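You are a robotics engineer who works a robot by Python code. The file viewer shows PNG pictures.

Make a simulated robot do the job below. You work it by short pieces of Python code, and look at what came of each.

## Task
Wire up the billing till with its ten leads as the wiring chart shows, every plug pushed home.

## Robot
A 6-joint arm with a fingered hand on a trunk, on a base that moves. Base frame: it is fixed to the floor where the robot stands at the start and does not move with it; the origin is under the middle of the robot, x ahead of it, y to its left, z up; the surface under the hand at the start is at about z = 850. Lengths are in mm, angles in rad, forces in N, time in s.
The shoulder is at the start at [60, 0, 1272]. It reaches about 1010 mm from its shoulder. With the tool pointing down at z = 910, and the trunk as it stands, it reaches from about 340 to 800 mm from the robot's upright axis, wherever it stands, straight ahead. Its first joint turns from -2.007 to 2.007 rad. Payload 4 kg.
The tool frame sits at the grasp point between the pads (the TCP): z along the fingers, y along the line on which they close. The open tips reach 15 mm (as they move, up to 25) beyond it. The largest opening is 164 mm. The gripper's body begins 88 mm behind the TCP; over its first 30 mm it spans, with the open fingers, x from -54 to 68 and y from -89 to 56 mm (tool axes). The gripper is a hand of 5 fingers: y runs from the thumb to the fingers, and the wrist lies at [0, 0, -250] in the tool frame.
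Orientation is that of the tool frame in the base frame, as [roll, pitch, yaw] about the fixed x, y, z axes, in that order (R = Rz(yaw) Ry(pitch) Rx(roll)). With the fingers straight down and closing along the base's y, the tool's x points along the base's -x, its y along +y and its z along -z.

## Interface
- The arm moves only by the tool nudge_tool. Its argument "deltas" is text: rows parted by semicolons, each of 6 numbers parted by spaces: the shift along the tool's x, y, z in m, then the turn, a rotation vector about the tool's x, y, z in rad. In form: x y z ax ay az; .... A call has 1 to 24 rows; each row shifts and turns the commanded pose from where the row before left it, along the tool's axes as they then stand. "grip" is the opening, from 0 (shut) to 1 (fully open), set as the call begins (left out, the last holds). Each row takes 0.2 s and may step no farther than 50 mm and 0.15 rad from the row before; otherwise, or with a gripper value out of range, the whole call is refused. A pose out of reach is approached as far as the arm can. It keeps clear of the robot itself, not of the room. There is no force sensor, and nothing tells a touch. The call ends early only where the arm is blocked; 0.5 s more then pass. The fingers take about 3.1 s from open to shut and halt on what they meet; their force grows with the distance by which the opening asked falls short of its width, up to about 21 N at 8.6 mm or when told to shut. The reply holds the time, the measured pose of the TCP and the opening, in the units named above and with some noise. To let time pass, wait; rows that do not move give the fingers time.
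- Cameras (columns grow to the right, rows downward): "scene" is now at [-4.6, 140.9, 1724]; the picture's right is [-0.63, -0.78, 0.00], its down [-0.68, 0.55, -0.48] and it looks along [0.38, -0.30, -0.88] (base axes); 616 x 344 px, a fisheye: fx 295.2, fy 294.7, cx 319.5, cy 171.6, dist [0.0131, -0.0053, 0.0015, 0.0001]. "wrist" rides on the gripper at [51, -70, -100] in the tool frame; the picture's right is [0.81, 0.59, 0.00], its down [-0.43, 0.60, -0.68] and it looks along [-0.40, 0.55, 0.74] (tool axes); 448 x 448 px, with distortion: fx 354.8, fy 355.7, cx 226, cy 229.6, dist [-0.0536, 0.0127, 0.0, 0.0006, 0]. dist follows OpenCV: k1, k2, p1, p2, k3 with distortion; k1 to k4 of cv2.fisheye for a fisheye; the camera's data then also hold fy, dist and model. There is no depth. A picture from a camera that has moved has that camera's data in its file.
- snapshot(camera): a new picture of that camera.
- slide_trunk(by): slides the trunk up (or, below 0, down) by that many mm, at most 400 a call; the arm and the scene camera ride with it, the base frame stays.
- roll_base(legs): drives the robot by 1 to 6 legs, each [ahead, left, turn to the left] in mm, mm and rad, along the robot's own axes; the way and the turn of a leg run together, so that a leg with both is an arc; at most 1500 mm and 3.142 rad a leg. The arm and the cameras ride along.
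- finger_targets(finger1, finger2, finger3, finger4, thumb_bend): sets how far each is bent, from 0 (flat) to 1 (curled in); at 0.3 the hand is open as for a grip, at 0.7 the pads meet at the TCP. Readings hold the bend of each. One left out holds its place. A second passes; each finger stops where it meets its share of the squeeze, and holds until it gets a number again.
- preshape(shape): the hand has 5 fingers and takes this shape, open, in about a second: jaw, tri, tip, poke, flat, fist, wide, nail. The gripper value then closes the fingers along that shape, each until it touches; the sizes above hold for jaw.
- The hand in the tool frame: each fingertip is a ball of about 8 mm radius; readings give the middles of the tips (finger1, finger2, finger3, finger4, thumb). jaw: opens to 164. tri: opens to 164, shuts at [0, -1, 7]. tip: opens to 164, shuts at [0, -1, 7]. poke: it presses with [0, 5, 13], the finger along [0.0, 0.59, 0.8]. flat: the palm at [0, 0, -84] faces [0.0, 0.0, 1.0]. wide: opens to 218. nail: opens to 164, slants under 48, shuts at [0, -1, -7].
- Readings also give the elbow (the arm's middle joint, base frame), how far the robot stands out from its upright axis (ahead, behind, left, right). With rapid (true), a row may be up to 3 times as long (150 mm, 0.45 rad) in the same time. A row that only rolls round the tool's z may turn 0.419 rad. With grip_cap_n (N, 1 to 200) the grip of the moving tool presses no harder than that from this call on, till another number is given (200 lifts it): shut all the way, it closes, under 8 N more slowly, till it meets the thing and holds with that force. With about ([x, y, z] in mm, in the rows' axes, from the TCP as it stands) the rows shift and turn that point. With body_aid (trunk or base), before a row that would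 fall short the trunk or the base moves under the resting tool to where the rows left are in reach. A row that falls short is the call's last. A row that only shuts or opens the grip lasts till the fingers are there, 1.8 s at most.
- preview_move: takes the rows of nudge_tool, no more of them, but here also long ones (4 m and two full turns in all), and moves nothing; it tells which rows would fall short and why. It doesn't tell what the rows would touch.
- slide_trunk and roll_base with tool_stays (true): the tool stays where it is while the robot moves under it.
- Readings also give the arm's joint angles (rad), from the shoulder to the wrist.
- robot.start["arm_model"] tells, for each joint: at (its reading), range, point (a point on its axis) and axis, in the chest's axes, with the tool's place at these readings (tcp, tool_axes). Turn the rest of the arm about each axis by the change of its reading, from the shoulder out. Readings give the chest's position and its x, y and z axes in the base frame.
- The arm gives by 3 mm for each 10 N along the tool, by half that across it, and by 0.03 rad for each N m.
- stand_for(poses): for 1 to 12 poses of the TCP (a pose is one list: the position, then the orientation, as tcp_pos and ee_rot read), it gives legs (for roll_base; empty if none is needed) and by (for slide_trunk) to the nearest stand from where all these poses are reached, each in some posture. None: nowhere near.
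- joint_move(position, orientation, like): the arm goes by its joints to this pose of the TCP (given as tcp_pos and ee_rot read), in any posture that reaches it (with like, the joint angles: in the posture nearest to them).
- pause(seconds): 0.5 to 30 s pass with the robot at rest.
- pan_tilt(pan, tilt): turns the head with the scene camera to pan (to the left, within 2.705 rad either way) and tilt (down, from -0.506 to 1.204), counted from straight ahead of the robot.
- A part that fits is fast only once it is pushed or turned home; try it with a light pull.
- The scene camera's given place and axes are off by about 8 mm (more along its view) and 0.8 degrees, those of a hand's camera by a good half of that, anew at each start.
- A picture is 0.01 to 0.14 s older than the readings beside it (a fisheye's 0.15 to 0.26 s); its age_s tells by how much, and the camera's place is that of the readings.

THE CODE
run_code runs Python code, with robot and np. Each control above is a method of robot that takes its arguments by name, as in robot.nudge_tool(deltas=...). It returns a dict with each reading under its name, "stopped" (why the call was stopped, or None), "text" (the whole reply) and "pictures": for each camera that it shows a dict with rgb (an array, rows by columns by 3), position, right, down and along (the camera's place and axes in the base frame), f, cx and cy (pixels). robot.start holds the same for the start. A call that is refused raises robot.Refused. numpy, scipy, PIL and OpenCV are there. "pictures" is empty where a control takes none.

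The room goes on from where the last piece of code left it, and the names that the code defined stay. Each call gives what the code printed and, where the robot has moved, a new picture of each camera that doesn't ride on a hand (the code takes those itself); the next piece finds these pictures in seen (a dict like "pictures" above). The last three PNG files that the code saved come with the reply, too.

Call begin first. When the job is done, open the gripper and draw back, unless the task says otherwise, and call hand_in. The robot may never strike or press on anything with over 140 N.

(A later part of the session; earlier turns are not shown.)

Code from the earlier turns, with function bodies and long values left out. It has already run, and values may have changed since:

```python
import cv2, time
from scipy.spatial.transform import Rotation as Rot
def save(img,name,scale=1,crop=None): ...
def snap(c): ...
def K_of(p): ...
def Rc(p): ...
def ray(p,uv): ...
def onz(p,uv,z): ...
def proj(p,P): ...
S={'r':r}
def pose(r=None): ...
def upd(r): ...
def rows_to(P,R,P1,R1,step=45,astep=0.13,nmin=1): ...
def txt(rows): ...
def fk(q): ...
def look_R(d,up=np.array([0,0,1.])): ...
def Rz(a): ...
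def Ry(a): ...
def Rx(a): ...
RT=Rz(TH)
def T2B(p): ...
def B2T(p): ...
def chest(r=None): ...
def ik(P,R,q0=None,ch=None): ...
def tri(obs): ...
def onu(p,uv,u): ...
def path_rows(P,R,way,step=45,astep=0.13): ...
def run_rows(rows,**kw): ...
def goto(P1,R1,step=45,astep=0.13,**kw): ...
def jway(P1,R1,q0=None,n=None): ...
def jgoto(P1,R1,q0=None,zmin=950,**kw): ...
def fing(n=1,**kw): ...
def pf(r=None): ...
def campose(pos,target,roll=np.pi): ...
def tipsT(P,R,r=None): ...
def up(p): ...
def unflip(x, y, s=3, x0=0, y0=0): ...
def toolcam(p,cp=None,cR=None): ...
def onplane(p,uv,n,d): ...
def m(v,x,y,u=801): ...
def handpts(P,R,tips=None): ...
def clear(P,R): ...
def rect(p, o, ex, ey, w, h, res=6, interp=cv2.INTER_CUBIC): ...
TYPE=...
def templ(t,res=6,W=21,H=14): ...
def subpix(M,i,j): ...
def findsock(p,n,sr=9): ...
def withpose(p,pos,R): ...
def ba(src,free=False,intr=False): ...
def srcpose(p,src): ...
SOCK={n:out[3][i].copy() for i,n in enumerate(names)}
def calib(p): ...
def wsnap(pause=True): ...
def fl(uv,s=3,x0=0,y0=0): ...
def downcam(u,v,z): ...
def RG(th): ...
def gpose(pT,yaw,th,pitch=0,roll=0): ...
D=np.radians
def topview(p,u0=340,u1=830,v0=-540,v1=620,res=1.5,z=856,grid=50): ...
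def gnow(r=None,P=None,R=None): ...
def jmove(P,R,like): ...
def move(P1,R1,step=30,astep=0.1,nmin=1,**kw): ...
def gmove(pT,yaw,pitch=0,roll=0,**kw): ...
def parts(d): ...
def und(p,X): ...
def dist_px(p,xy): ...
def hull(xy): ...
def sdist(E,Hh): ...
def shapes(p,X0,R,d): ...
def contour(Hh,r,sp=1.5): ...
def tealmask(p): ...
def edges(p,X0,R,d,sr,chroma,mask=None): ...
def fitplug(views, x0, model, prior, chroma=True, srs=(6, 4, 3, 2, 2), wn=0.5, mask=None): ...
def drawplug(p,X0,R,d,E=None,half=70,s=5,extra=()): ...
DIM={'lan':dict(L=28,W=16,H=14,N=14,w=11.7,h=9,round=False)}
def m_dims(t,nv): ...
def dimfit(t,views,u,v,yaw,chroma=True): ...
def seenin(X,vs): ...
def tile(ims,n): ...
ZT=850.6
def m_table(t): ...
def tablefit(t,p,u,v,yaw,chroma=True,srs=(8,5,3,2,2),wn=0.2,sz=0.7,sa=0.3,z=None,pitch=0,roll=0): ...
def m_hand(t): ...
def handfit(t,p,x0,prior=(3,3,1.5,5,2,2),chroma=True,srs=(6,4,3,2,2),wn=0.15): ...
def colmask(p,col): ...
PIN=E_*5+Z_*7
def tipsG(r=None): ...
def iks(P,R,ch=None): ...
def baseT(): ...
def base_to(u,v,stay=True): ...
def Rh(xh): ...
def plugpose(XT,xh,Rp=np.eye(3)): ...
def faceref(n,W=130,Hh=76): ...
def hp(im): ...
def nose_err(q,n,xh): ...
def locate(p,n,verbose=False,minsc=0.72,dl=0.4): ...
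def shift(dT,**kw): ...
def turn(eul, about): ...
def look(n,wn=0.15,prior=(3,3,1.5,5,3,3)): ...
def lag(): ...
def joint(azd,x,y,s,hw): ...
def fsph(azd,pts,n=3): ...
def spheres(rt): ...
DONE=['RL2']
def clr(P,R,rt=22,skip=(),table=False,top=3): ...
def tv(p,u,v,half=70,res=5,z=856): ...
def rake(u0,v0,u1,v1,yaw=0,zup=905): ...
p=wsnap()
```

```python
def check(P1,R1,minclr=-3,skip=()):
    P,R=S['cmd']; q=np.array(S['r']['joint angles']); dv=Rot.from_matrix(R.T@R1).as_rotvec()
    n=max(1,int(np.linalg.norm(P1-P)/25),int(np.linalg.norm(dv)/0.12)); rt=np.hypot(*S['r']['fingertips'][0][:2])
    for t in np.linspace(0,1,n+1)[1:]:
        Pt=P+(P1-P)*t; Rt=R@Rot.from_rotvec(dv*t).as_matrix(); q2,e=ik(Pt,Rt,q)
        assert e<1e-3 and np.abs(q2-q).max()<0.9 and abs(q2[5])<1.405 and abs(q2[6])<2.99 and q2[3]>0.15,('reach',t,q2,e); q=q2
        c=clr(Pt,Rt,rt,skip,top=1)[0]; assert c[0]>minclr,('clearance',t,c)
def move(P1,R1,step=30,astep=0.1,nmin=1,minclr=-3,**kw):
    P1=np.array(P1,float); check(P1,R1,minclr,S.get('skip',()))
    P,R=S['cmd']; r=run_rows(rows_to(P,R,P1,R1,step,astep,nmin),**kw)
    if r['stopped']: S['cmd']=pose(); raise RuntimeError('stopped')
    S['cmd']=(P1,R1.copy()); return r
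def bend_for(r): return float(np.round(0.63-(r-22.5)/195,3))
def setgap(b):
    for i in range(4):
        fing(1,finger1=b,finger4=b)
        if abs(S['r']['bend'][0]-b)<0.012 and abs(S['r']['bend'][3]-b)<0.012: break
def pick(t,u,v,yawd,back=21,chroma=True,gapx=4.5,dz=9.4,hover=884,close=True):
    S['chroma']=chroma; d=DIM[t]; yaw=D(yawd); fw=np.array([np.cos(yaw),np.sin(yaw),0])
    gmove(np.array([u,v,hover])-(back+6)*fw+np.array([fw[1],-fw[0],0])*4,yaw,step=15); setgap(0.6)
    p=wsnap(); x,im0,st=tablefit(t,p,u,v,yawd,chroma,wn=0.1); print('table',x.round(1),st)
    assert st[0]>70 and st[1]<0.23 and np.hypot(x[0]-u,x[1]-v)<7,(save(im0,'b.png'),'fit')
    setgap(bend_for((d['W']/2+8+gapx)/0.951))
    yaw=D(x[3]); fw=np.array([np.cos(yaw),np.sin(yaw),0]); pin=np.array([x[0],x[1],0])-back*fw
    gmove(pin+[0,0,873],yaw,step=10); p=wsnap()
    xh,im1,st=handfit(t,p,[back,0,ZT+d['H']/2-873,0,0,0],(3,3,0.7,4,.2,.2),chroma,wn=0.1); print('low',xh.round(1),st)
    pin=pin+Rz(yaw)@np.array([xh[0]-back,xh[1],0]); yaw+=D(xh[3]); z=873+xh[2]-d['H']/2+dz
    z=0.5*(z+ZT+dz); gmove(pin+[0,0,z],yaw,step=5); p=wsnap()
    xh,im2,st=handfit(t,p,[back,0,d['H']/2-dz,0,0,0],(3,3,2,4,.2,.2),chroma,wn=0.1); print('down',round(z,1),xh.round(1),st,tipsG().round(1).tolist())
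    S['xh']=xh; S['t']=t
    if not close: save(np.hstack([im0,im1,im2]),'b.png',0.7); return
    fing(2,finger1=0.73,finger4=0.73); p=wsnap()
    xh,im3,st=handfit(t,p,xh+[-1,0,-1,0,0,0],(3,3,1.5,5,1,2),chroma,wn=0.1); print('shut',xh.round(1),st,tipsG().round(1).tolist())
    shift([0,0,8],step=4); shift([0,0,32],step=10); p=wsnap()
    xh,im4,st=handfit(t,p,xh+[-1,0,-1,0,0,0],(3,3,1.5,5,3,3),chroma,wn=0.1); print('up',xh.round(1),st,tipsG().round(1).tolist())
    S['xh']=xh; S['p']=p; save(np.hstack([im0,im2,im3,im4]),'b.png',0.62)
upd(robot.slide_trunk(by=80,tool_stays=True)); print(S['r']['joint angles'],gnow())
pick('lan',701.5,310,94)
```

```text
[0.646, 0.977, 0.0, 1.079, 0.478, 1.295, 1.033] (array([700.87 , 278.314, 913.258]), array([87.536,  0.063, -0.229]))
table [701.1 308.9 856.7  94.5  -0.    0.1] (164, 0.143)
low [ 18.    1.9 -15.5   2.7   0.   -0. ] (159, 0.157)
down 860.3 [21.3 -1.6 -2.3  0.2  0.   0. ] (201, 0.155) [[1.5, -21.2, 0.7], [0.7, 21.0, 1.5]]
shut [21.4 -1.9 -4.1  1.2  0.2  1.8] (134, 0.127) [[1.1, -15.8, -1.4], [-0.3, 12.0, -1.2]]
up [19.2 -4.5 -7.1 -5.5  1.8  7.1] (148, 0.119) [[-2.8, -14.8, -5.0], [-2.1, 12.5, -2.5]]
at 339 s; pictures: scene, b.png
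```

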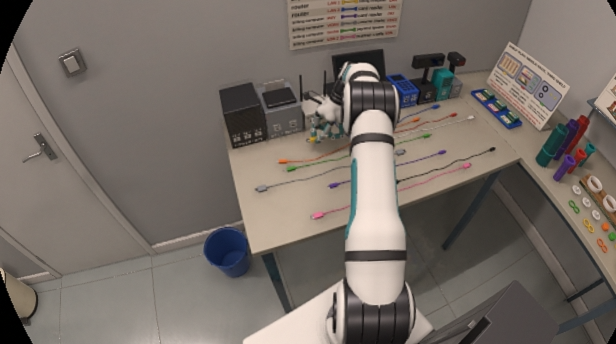

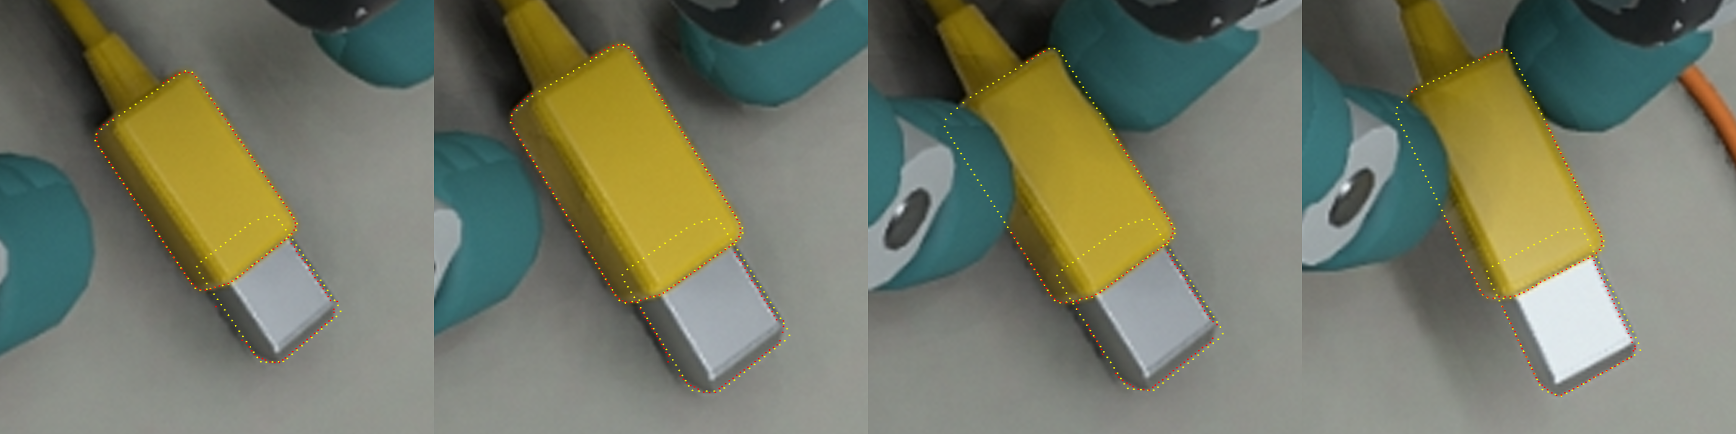

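```python
def pick_like(P,R,pref=None):
    sol=iks(P,R); assert sol,'no ik'
    q=np.array(S['r']['joint angles'])
    sol=[s for s in sol if abs(s[6])<2.93 and abs(s[4])<2.78 and abs(s[5])<1.38] or sol
    if pref is not None: sol=[s for s in sol if s[5]*pref>0] or sol
    return min(sol,key=lambda s:abs((s[4]+s[6])-(q[4]+q[6]))*3+np.abs(s-q).max())
def jcheck(P,R,q1):
    qa=np.array(S['r']['joint angles']); cp,cR=chest(); lo=1e9; cm=(1e9,); ys=[]
    for t in np.linspace(0,1,25):
        T=fk(qa+(q1-qa)*t); Pt,Rt=cp+cR@T[:3,3],cR@T[:3,:3]; c=clr(Pt,Rt,25,table=True,top=1)[0]; cm=min(cm,c); g=gnow(P=Pt,R=Rt); lo=min(lo,g[0][2]); ys.append(np.r_[g[0],g[1][0]])
    return cm,round(lo),np.array(ys)[::4].round(0)
def transfer(P,R,pref=None,verbose=False):
    q1=pick_like(P,R,pref); cm,lo,ys=jcheck(P,R,q1); print('to',q1.round(2),cm,lo, ys.tolist() if verbose else '')
    assert cm[0]>8 and lo>880,ys
    r=jmove(P,R,q1); assert not r['stopped']; 
    if np.abs(np.array(r['joint angles'])-q1).max()>0.1: print('other posture',r['joint angles'])
def align(n,gap,e,a,rot=True,step=6,gain=1.0):
    t=TYPE[n]; P,R=S['cmd']; d=np.array([-gap-e[0],-e[1]*gain,-e[2]*gain])
    if rot:
        tip=T2B(SOCK[n]+e)+(P-S['q']['P']); a=np.array(a,float)
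        if DIM[t]['round']: a[2]=S.get('rollbias',0)+gnow()[1][2]
        M=RT@Rot.from_euler('ZYX',a,degrees=True).as_matrix().T@RT.T; P,R=tip+M@(P-tip),M@R
    move(P+T2B(d),R,step=step,astep=0.04)
def approach(n,pref=None,z0=30):
    t=TYPE[n]; N=DIM[t]['N']; xh=S['xh'].copy()
    if DIM[t]['round']: xh[5]=0
    P,R=plugpose(SOCK[n]+[-N-60,0,z0],xh); transfer(P,R,pref)
    p=wsnap(); S['xh'],im,st=handfit(t,p,S['xh'],(3,3,1.5,5,3,3),S['chroma'],wn=0.1); xh=S['xh'].copy(); print('hand',xh.round(1),st)
    if DIM[t]['round']: xh[5]=0
    P,R=plugpose(SOCK[n]+[-N-20,0,0],xh); move(P,R,step=12)
    e,a=look(n,0.1); align(n,10,e,a); e,a=look(n,0.1); align(n,2.5,e,a,rot=np.abs(a[:2]).max()>1.5,step=4); e,a=look(n,0.1)
    for i in range(2):
        if np.abs(e[1:]).max()>0.45: align(n,2.0,e,a,False,2); e,a=look(n,0.1)
    S['e'],S['a']=e,a; save(np.hstack([cv2.resize(up(S['p']),(700,700),interpolation=cv2.INTER_CUBIC),S['im']]),'b.png')
upd(robot.slide_trunk(by=-80,tool_stays=True))
approach('RL1')
```

```text
to [0.56 0.5  0.   1.73 0.24 0.4  2.5 ] (15.1, 'c2', 'RL2c') 896 
hand [19.3 -3.9 -6.5 -4.   0.6  7.4] (153, 0.121)
hand [19.4 -2.6 -7.7 -4.   0.9 18.7] (131, 0.218) | loc ([0.7, 1.1, 0.1], [-1.0, 3.0, -2.0], 0.41, 12, 0.13) | nose [-20.1   2.5  -2.1] [ 0.1  0.2 11.3] kin [-20.4   1.7  -2.1] tips [[-2.8, -14.8, -5.0], [-2.1, 12.5, -2.5]]
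Traceback (most recent call last):
  File "code67", line 32, in approach
    e,a=look(n,0.1); align(n,10,e,a); e,a=look(n,0.1); align(n,2.5,e,a,rot=np.abs(a[:2]).max()>1.5,step=4); e,a=look(n,0.1)
                     ~~~~~^^^^^^^^^^
  File "code67", line 24, in align
    move(P+T2B(d),R,step=step,astep=0.04)
    ~~~~^^^^^^^^^^^^^^^^^^^^^^^^^^^^^^^^^
  File "code66", line 10, in move
    P1=np.array(P1,float); check(P1,R1,minclr,S.get('skip',()))
                           ~~~~~^^^^^^^^^^^^^^^^^^^^^^^^^^^^^^^
  File "code66", line 7, in check
    assert e<1e-3 and np.abs(q2-q).max()<0.9 and abs(q2[5])<1.405 and abs(q2[6])<2.99 and q2[3]>0.15,('reach',t,q2,e); q=q2
           ^^^^^^^^^^^^^^^^^^^^^^^^^^^^^^^^^^^^^^^^^^^^^^^^^^^^^^^^^^^^^^^^^^^^^^^^^^^^^^^^^^^^^^^^^
AssertionError: ('reach', np.float64(1.0), array([ 0.477,  0.65 ,  0.   ,  1.582, -0.305,  0.375,  3.002]), np.float64(0.03094808011994438))
at 346 s; pictures: scene
```

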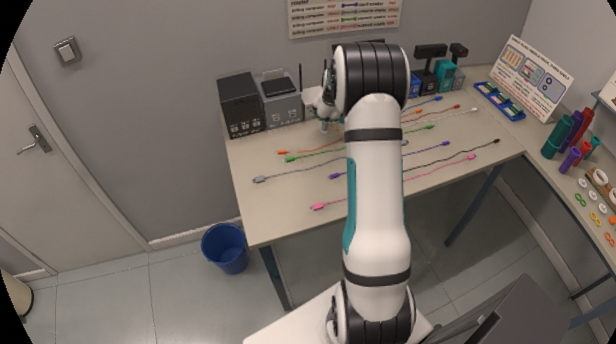

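```python
p=wsnap(); xh,im,st=handfit('lan',p,[19.3,-3.9,-6.5,-4,0.6,7.4],(3,3,1.5,5,3,3),True,wn=0.1); print(xh,st)
save(np.hstack([cv2.resize(up(p),(700,700),interpolation=cv2.INTER_CUBIC),im,S['im']]),'b.png',0.85)
```

```text
[19.637 -2.862 -7.13  -4.996 -1.854 18.728] (130, 0.233)
at 346 s; pictures: scene, b.png
```

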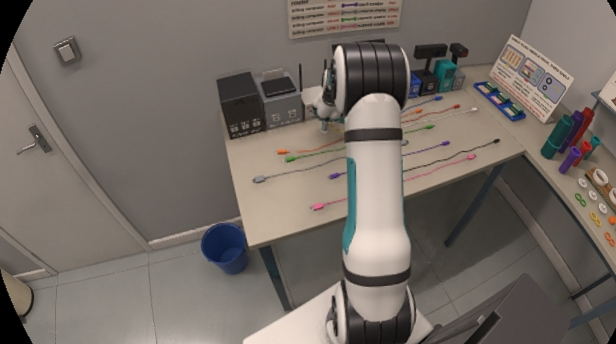

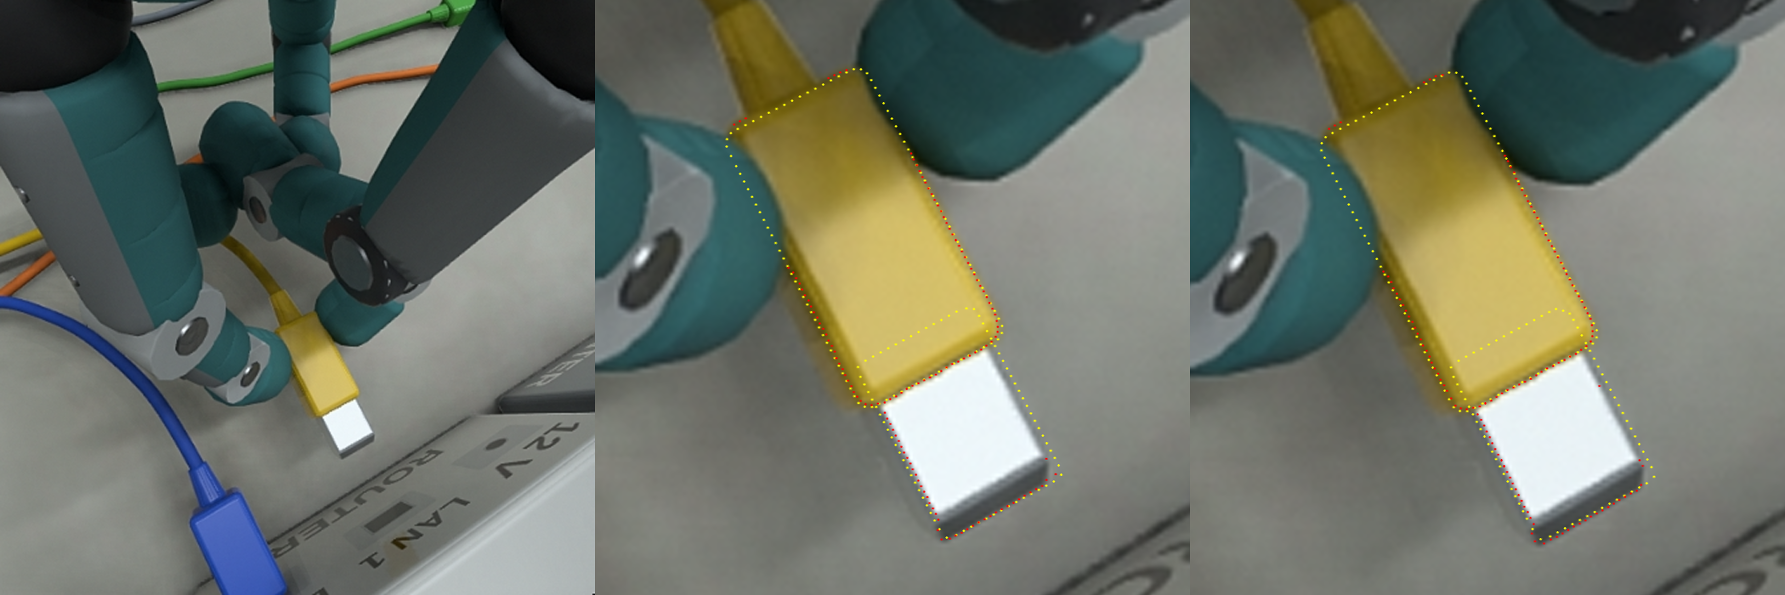

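```python
def handfit(t,p,x0,prior=(3,3,1.5,5,2,2),chroma=True,wn=0.15,tries=((6,4,3,2,2),(3,2,2),(1.5,1.5,1.5))):
    mo=m_hand(t); best=None
    for srs in tries:
        x,Es,st=fitplug([p],x0,mo,prior,chroma,srs,wn)
        sh=shapes(p,*mo(x,p)); r_=sdist(Es[0][0],sh[0][0])-sh[0][1] if len(Es[0][0]) else np.zeros(0)
        sc=np.exp(-0.5*(r_/0.3)**2).sum()-0.5*(((x-x0)/np.array(prior))**2).sum()
        if best is None or sc>best[0]: best=(sc,x,Es,st)
    sc,x,Es,st=best; return x,drawplug(p,*mo(x,p),Es[0]),(st[0],st[1],round(sc))
def fine(n):
    e,a=look(n,0.1); align(n,10,e,a); e,a=look(n,0.1); align(n,2.5,e,a,rot=np.abs(a[:2]).max()>1.5,step=4); e,a=look(n,0.1)
    for i in range(2):
        if np.abs(e[1:]).max()>0.45: align(n,2.0,e,a,False,2); e,a=look(n,0.1)
    S['e'],S['a']=e,a; save(np.hstack([cv2.resize(up(S['p']),(700,700),interpolation=cv2.INTER_CUBIC),S['im']]),'b.png')
def approach(n,pref=None,z0=30):
    t=TYPE[n]; N=DIM[t]['N']; xh=S['xh'].copy()
    if DIM[t]['round']: xh[5]=0
    P,R=plugpose(SOCK[n]+[-N-60,0,z0],xh); transfer(P,R,pref)
    p=wsnap(); S['xh'],im,st=handfit(t,p,S['xh'],(3,3,1.5,5,3,3),S['chroma'],wn=0.1); xh=S['xh'].copy(); print('hand',xh.round(1),st)
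    if DIM[t]['round']: xh[5]=0
    P,R=plugpose(SOCK[n]+[-N-20,0,0],xh); move(P,R,step=12); fine(n)
S['xh']=np.array([19.3,-3.9,-6.5,-4,0.6,7.4]); fine('RL1')
```

```text
hand [19.2 -4.1 -6.5 -4.3  1.1  7.6] (140, 0.124, 73) | loc ([0.7, 1.1, 0.1], [-1.0, 3.0, -2.0], 0.41, 12, 0.13) | nose [-20.2   1.1  -0.8] [-0.3  0.3  0.2] kin [-20.6   0.3  -0.8] tips [[-2.8, -14.8, -5.0], [-2.1, 12.5, -2.5]]
hand [19.2 -4.1 -6.5 -4.3  1.1  7.4] (122, 0.13, 74) | loc ([1.2, 0.6, -0.2], [-1.0, 4.0, -2.0], 0.4, 13, 0.11) | nose [-9.1  0.1  0.1] [-0.2  0.4 -0.1] kin [-10.   -0.2   0.4] tips [[-2.8, -14.8, -5.0], [-2.1, 12.5, -2.5]]
hand [19.2 -4.1 -6.5 -4.2  1.3  7.5] (147, 0.118, 76) | loc ([0.7, 1.2, -0.8], [-1.0, 3.0, -2.0], 0.39, 9, 0.16) | nose [-2.  -0.2 -0.2] [-0.2  0.5  0.1] kin [-2.4 -1.2  0.7] tips [[-2.8, -14.8, -5.0], [-2.1, 12.5, -2.5]]
at 349 s; pictures: scene, b.png
```

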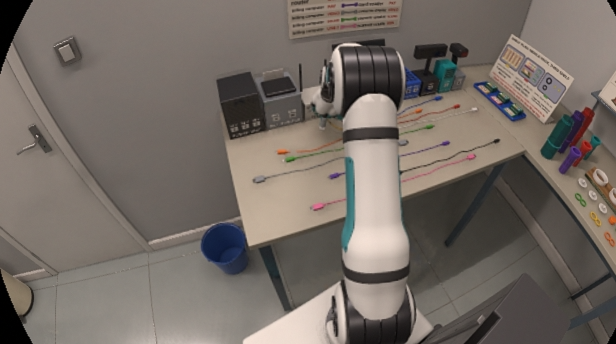

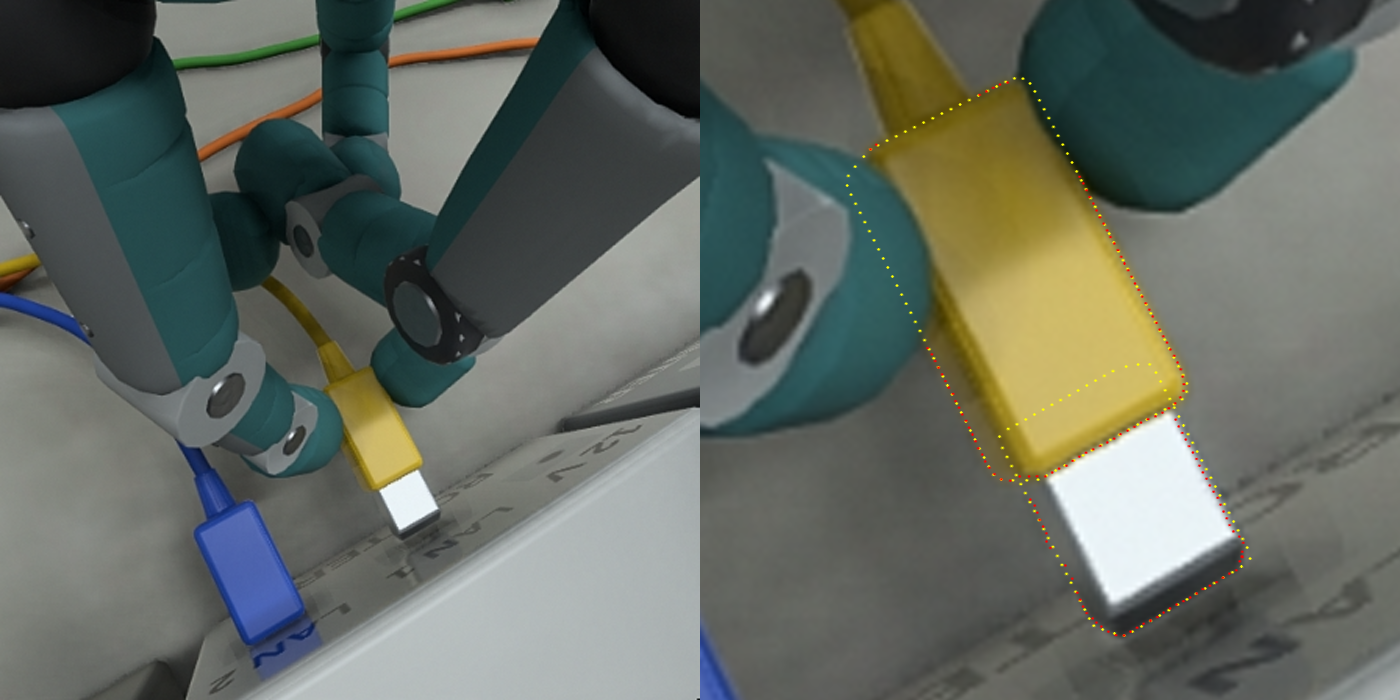

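```python
def look(n,wn=0.15,prior=(3,3,1.5,5,3,3),alts=(0,),quiet=False):
    p=wsnap(); best=None
    for dx in alts:
        o=handfit(TYPE[n],p,S['xh']+[dx,0,0,0,0,0],prior,S.get('chroma',True),wn,**({} if len(alts)==1 else dict(tries=((4,3,2,2),(2,1.5,1.5)))))
        if best is None or o[2][2]>best[2][2]: best=o
    S['xh'],im,st=best; q,inf=locate(p,n)
    e,a=nose_err(q,n,S['xh']); e0,_=nose_err(p,n,S['xh']); S['p'],S['q'],S['im'],S['st'],S['inf']=p,q,im,st,inf
    if not quiet: print('hand',S['xh'].round(1),st[1:],'loc',inf and (inf[0],inf[3],inf[4]),'NOSE',e.round(1),a.round(1),'lag',lag()[0],'tips',tipsG().mean(0).round(1))
    S['e'],S['a']=e,a; return e,a
def push_pinch(n,goal=None,maxslip=7.5,nmax=12,stepu=2.5):
    t=TYPE[n]; N=DIM[t]['N']; goal=N-0.4 if goal is None else goal; x0=S['xh'][0]; e,a=S['e'],S['a']; ims=[]; prev=e[0]; stall=0
    for i in range(nmax):
        if e[0]<1.5: d=np.array([stepu,-e[1]*0.6,-e[2]*0.6 if e[0]<-0.5 else 0.2])
        else:
            lev=N-e[0]/2+S['xh'][0]+4
            d=np.array([stepu if stall==0 else 1.2,np.clip(D(a[0])*lev*0.6,-1,1),np.clip(0.35-D(a[1]-0.2)*lev*0.8,-1.2,1.8)])
        P,R=S['cmd']; c=clr(P+T2B(d),R,14,top=1)[0]
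        if c[0]<-2.5: print('clearance',c); break
        shift(d,step=2,minclr=-4); e,a=look(n,0.05 if e[0]<-1 else 0.001,alts=(0,-1.8)); ims.append(S['im'])
        stall=stall+1 if e[0]-prev<0.6 else 0; prev=e[0]
        if e[0]>=goal or x0-S['xh'][0]>maxslip or stall>=3: break
    save(tile([cv2.resize(i,(420,420),interpolation=cv2.INTER_AREA) for i in ims[-8:]],4),'b.png')
push_pinch('RL1')
```

```text
hand [19.2 -4.1 -6.4 -4.2  1.1  7.5] (0.117, 76) loc ([-0.0, 1.4, -1.0], 10, 0.15) NOSE [ 0.9 -0.2  0.1] [-0.2  0.3  0.2] lag [-1.6 -1.3  0.7] tips [-2.4 -1.2 -3.7]
hand [18.6 -4.1 -6.9 -4.2  1.9  7.3] (0.123, 74) loc ([1.1, 0.4, -0.4], 10, 0.15) NOSE [ 1.9 -0.4 -0.2] [-0.3  1.1 -0.1] lag [-0.8 -1.1  0.5] tips [-2.4 -1.2 -3.7]
hand [17.4 -3.7 -7.3 -3.9  2.3  6.9] (0.114, 73) loc ([1.2, -0.0, -0.8], 8, 0.14) NOSE [ 2.9  0.  -0.8] [-0.   1.5 -0.5] lag [-0.5 -1.4  0.5] tips [-3.4 -1.6 -4.2]
hand [16.7 -3.4 -7.1 -3.2  0.8  6.7] (0.114, 73) loc ([0.4, 0.4, -0.9], 7, 0.13) NOSE [ 3.7  0.1 -0.8] [ 0.9  0.1 -0.7] lag [ 0.6 -0.9  0.8] tips [-4.2 -1.5 -4.4]
hand [15.3 -3.2 -7.6 -3.1  1.5  7.2] (0.133, 72) loc ([0.2, 0.8, -1.3], 6, 0.07) NOSE [ 4.5  0.2 -0.6] [ 0.9  0.7 -0.2] lag [ 0.8 -0.7  0.3] tips [-5.  -1.8 -3.9]
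hand [14.8 -3.7 -8.  -4.5  2.5  7.3] (0.135, 67) loc ([1.0, 0.7, -1.1], 6, 0.06) NOSE [ 6.8  0.2 -0.5] [-0.6  1.6 -0. ] lag [ 0.5 -1.3 -0.3] tips [-5.  -1.8 -3.9]
hand [12.5 -2.6 -7.8 -2.7  2.8  6.8] (0.151, 59) loc ([0.6, 0.3, -1.4], 3, 0.09) NOSE [ 7.7  0.3 -0.9] [ 1.1  2.1 -0.5] lag [-0.2 -0.3 -0.1] tips [-5.3 -1.2 -3.8]
hand [10.7 -2.9 -7.6 -3.2  1.8  6.2] (0.183, 54) loc None NOSE [ 6.2  0.3 -1.1] [ 0.8  1.1 -1. ] lag [ 2.  -0.3  0.1] tips [-4.7 -1.9 -4.1]
at 359 s; pictures: scene, b.png
```

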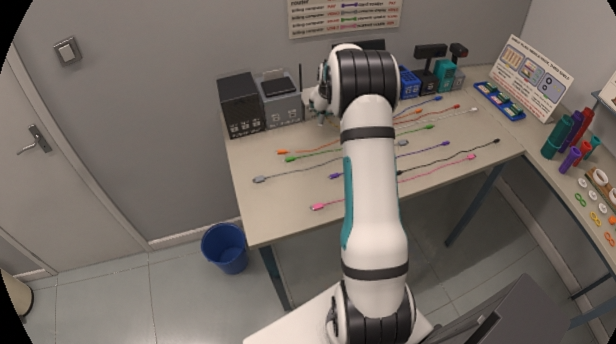

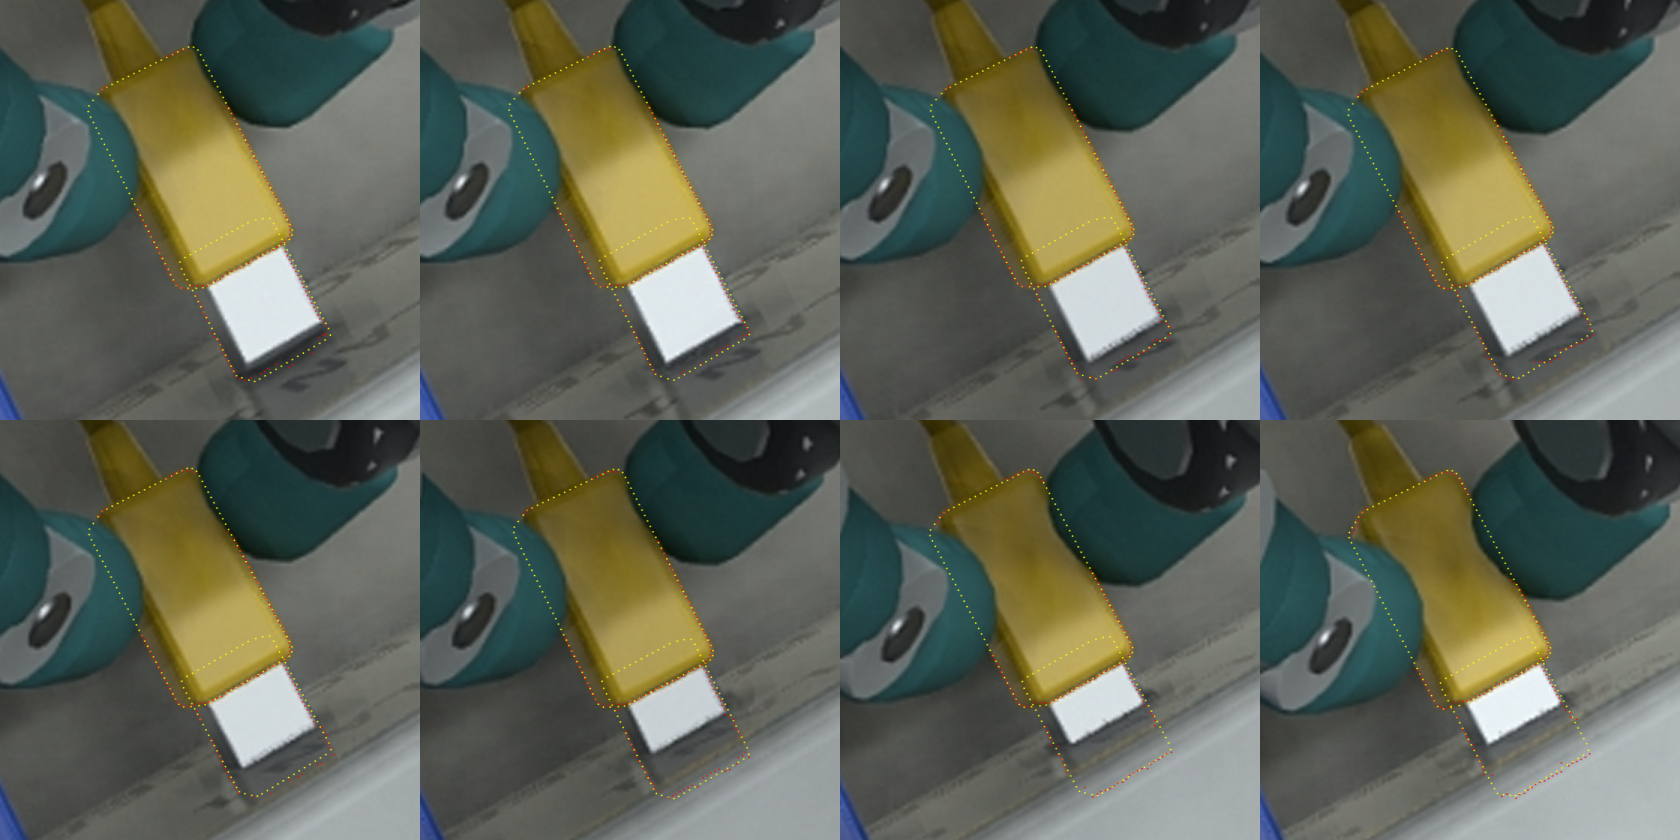

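```python
def lookw(n,alts=(0,),prior=(2,1.5,1,3,3,2),quiet=False):
    t=TYPE[n]; N=DIM[t]['N']; p=wsnap(); q,inf=locate(p,n); G=q['R']@RG(S['th']).T; best=None
    for dx in alts:
        X0=T2B(SOCK[n]+[min(S['depth']+dx,N)-N,0,0.2])
        x0=np.r_[G.T@(X0-q['P']-q['R']@PIN),np.degrees(Rot.from_matrix(G.T@RT@Rx(D(S.get('sroll',0)))).as_euler('ZYX'))]
        o=handfit(t,p,x0,prior,S.get('chroma',True),0.001,tries=((4,3,2,2),(2,1.5,1.5)))
        if best is None or o[2][2]>best[2][2]: best=o
    S['xh'],im,st=best; e,a=nose_err(q,n,S['xh']); S['p'],S['q'],S['im'],S['st'],S['inf'],S['e'],S['a']=p,q,im,st,inf,e,a; S['depth']=e[0]
    if not quiet: print('hand',S['xh'].round(1),st[1:],'loc',inf and (inf[0],inf[3],inf[4]),'NOSE',e.round(1),a.round(1),'lag',lag()[0],'tips',tipsG().mean(0).round(1),round(np.diff(tipsG()[:,1])[0],1))
    return e,a
def gsq(n,target,step=5,**kw):   # square the grasp frame to the device, origin at target (table frame), by the last located picture
    q=S['q']; P,R=S['cmd']; dP=(P+R@PIN)-(q['P']+q['R']@PIN); dR=R@q['R'].T
    Pg,Rg=gpose(target,0,S['th']); R1=dR@Rg; return move(T2B(target)+dP-R1@PIN,R1,step=step,astep=0.04,**kw)
def regrip(n,relax=3):
    t=TYPE[n]; d=DIM[t]; N=d['N']; S['sroll']=S['a'][2] if d['round'] else 0
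    shift([-relax,0,0],step=2,minclr=-6); setgap(bend_for((d['W']/2+8+2)/0.951))
    shift([-8,0,0],step=4,minclr=-8)
    e,a=lookw(n,(0,-2,2)); ims=[S['im']]
    tg=lambda:SOCK[n]+[S['depth']-N-d['L']-9.5,0,-0.2]
    gsq(n,tg(),minclr=-8); e,a=lookw(n); ims.append(S['im'])
    err=tg()-B2T(S['q']['P']+S['q']['R']@PIN)
    if np.abs(err[1:]).max()>0.7: shift(err*[0.5,1,1],step=2,minclr=-8); e,a=lookw(n)
    return ims
def push_home(n,b=0.70,nmax=10,close=True,maxlag=8.5):
    t=TYPE[n]; d=DIM[t]; N=d['N']; ims=[]; home=0
    if close: fing(2,finger1=b,finger4=b)
    e,a=lookw(n); ims.append(S['im'])
    for i in range(nmax):
        gap=S['xh'][0]-d['L']-tipsG()[:,0].mean()-7
        du=3 if gap<3 else min(gap+1,6)
        if home: du=2
        dz=np.clip((0.7 if gap<3 else 0.3)-D(a[1]+0.3)*32*0.8,-1.0,2.0); dv=np.clip(D(a[0])*32*0.5,-0.8,0.8)
        if a[1]<-3 and not home: du=1
        shift([du,dv,dz],step=2,minclr=-5); e,a=lookw(n,(0,2.5,5) if not home else (0,)); ims.append(S['im'])
        if e[0]>N-0.7: home+=1
        if home>=3 or (home and lag()[0][0]-S['lag0'][0]>6) or lag()[0][0]-S['lag0'][0]>maxlag or S['xh'][0]<d['L']-7: break
    save(tile([cv2.resize(i,(420,420),interpolation=cv2.INTER_AREA) for i in ims[-8:]],4),'b.png')
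S['depth']=7.7; regrip('RL1'); S['lag0']=lag()[0]; push_home('RL1')
```

```text
hand [19.3 -3.8 -6.4 -4.8  0.8  6.7] (0.143, 82) loc ([0.5, 0.2, -0.7], 6, 0.06) NOSE [7.8 0.2 0. ] [-0.7 -0.2 -0.6] lag [-2.  -0.8  0.8] tips [-0.5 -0.7  0.1] 33.7
hand [37.7  0.5 -0.2 -1.3 -1.3  0.7] (0.138, 123) loc ([0.4, 0.8, -0.4], 8, 0.15) NOSE [ 7.8  0.1 -0. ] [-1.2 -1.   0.4] lag [-1.2 -0.6  0.5] tips [-0.5 -0.7  0.1] 33.7
hand [36.6 -0.1 -0.2  0.6 -2.8  1. ] (0.145, 121) loc ([1.1, 1.3, -0.6], 8, 0.14) NOSE [6.8 0.  0.3] [ 0.6 -2.4  0.6] lag [-1.4 -0.7  0.5] tips [-4.2  0.2 -1.2] 16.7
hand [33.4  0.6 -1.8  0.6 -2.6  1.4] (0.115, 106) loc ([0.6, 0.8, -0.6], 9, 0.14) NOSE [7.3 0.  0.3] [ 0.7 -2.   1.1] lag [ 0.9  0.2 -0.1] tips [-1.2  2.7 -1.1] 16.0
hand [32.1  0.4 -3.9 -0.2 -3.   1.1] (0.119, 102) loc ([1.0, 1.4, -0.9], 9, 0.12) NOSE [7.4 0.1 0.3] [-0.2 -2.4  0.7] lag [ 2.5 -0.2 -0.6] tips [-2.6  2.4 -0.9] 13.5
hand [30.3 -0.8 -3.3  1.8 -2.3  0.7] (0.135, 103) loc ([0.9, 1.4, 0.3], 9, 0.15) NOSE [8.1 0.3 0.2] [ 1.9 -1.5  0.5] lag [ 3.  -1.   1.5] tips [-4.3 -0.7 -0.6] 16.6
hand [29.1  0.2 -5.2 -0.4 -2.   0.7] (0.124, 102) loc ([0.5, 0.9, -1.4], 9, 0.15) NOSE [9.  0.2 0.2] [-0.2 -1.2  0.4] lag [3.9 0.  0.8] tips [-5.7  2.  -1.7] 13.1
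hand [29.8 -0.2 -5.8 -2.  -1.   0.4] (0.121, 104) loc ([0.9, 0.3, -0.7], 8, 0.1) NOSE [12.7 -0.1  0. ] [-1.9 -0.2  0.1] lag [ 3.9 -0.4  1.2] tips [-4.3  1.6 -1.7] 13.5
hand [29.1 -0.1 -6.1 -2.  -1.   0.1] (0.126, 102) loc ([1.3, 0.7, -0.9], 8, 0.1) NOSE [12.8 -0.  -0.1] [-1.8 -0.1 -0.2] lag [ 5.1 -0.9  1.6] tips [-4.5  2.  -1.3] 14.4
at 377 s; pictures: scene, b.png
```

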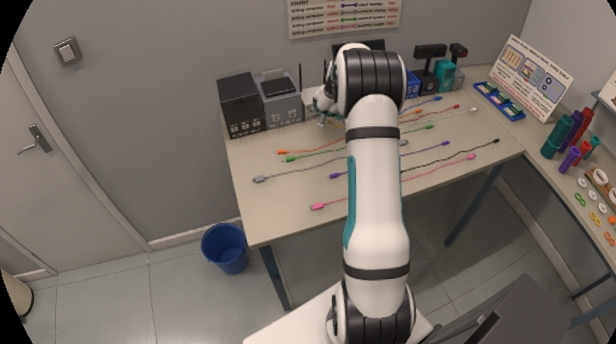

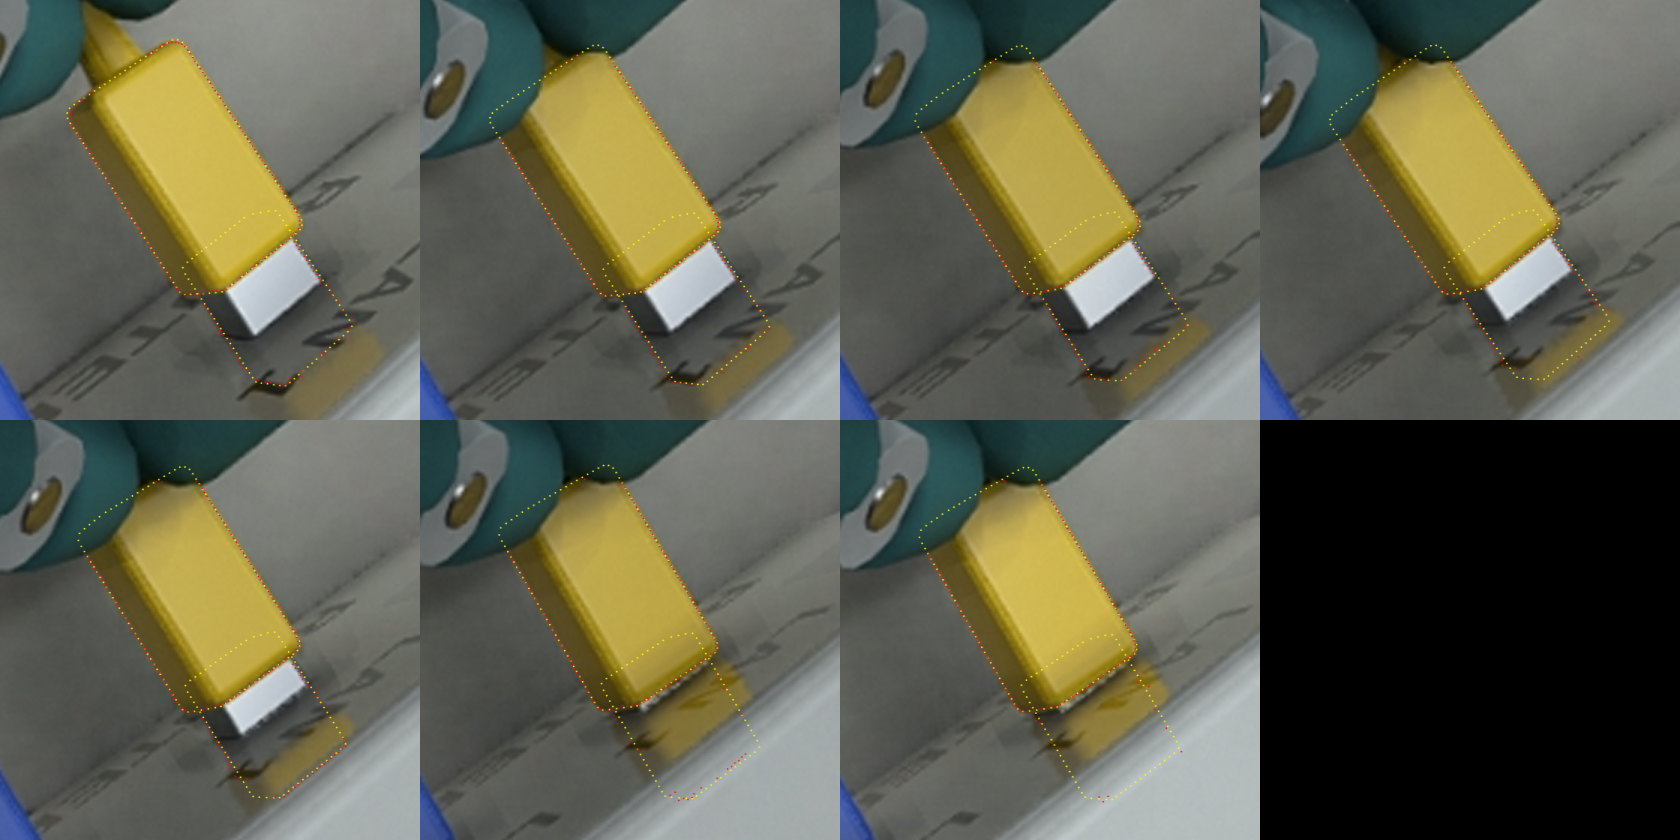

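```python
def finish(n):
    d=DIM[TYPE[n]]; shift([-7,0,0],step=3,minclr=-8); setgap(0.655); shift([-6,0,5],step=4,minclr=-8)
    e,a=lookw(n); print('FINAL depth %.1f of %.1f'%(e[0],d['N']))
    save(np.hstack([cv2.resize(up(S['p']),(600,600),interpolation=cv2.INTER_CUBIC),cv2.resize(S['im'],(600,600))]),'c.png')
    shift([-5,0,25],step=10,minclr=-8); shift([-25,0,55],step=25)
    if n not in DONE: DONE.append(n)
finish('RL1')
def scene_top(pan=None,tilt=None,name='s.png',**kw):
    if pan is not None: upd(robot.pan_tilt(pan=pan,tilt=tilt))
    upd(robot.pause(seconds=0.5)); p,_=snap('scene'); S['sc']=p; save(topview(p,**kw),name)
base_to(0,150)
gmove([640,-20,980],0)
```

```text
hand [ 36.7  -0.  -12.4  -1.3   0.    0. ] (0.145, 113) loc ([0.8, 1.2, -0.6], 9, 0.15) NOSE [12.9  0.  -0.1] [-1.2  0.3 -0.4] lag [-0.5 -0.8  0.5] tips [-0.4  0.2 -0. ] 35.1
FINAL depth 12.9 of 13.0
base (array([  0.054, 264.537]), -0.0) [0.342, 0.433, 0.0, 1.665, 0.075, 0.559, 2.991]
at 389 s; pictures: scene, c.png
```

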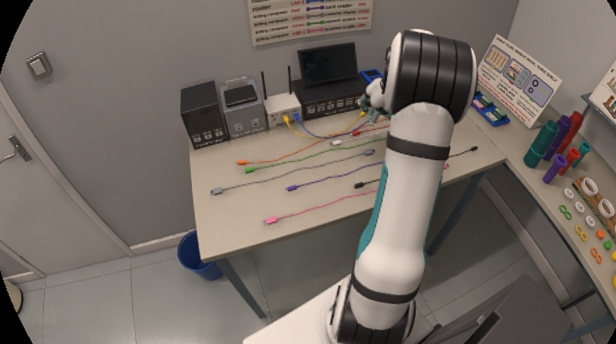

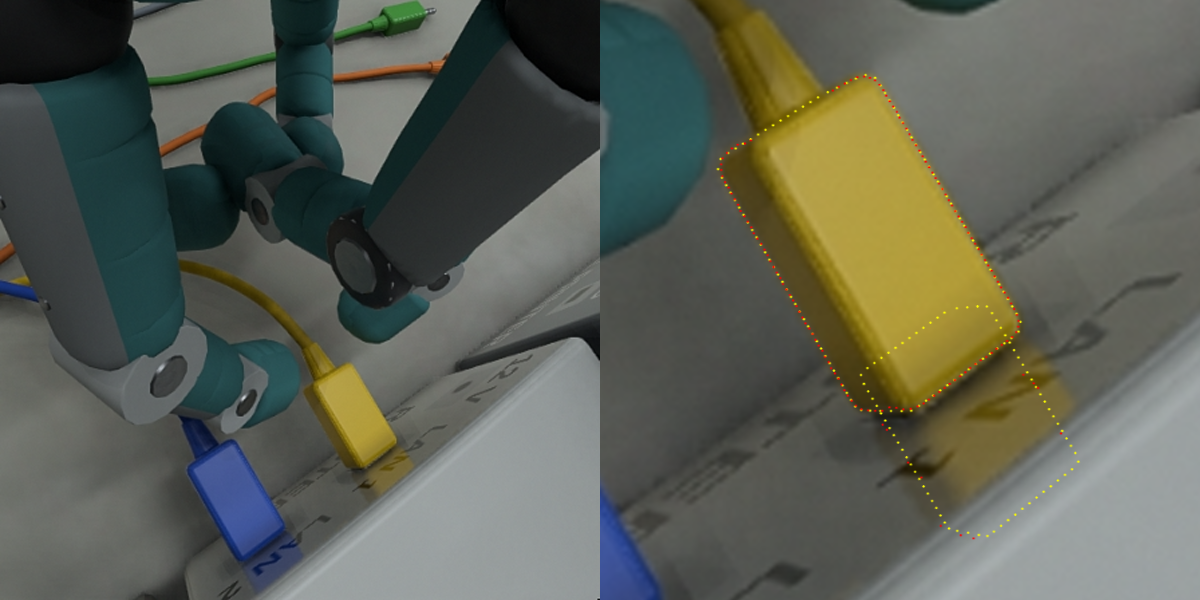

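```python
def resync():
    P,R=S['cmd']; r=jmove(P,R,S['r']['joint angles']); return r
gmove([660,-150,980],0); base_to(0,60); resync(); setgap(0.5)
gmove([700,-90,990],0); pa=wsnap()
gmove([700,-280,990],0); pb=wsnap()
save(np.vstack([topview(pa,620,810,-260,120,3.5,856,20),topview(pb,620,810,-440,-60,3.5,856,20)]),'a.png')
scene_top(-0.2,0.85)
```

```text
base (array([-1.191, 63.272]), -0.001) [0.691, 0.387, 0.0, 1.754, 0.365, 0.583, 2.433]
at 403 s; pictures: scene, a.png, s.png
```

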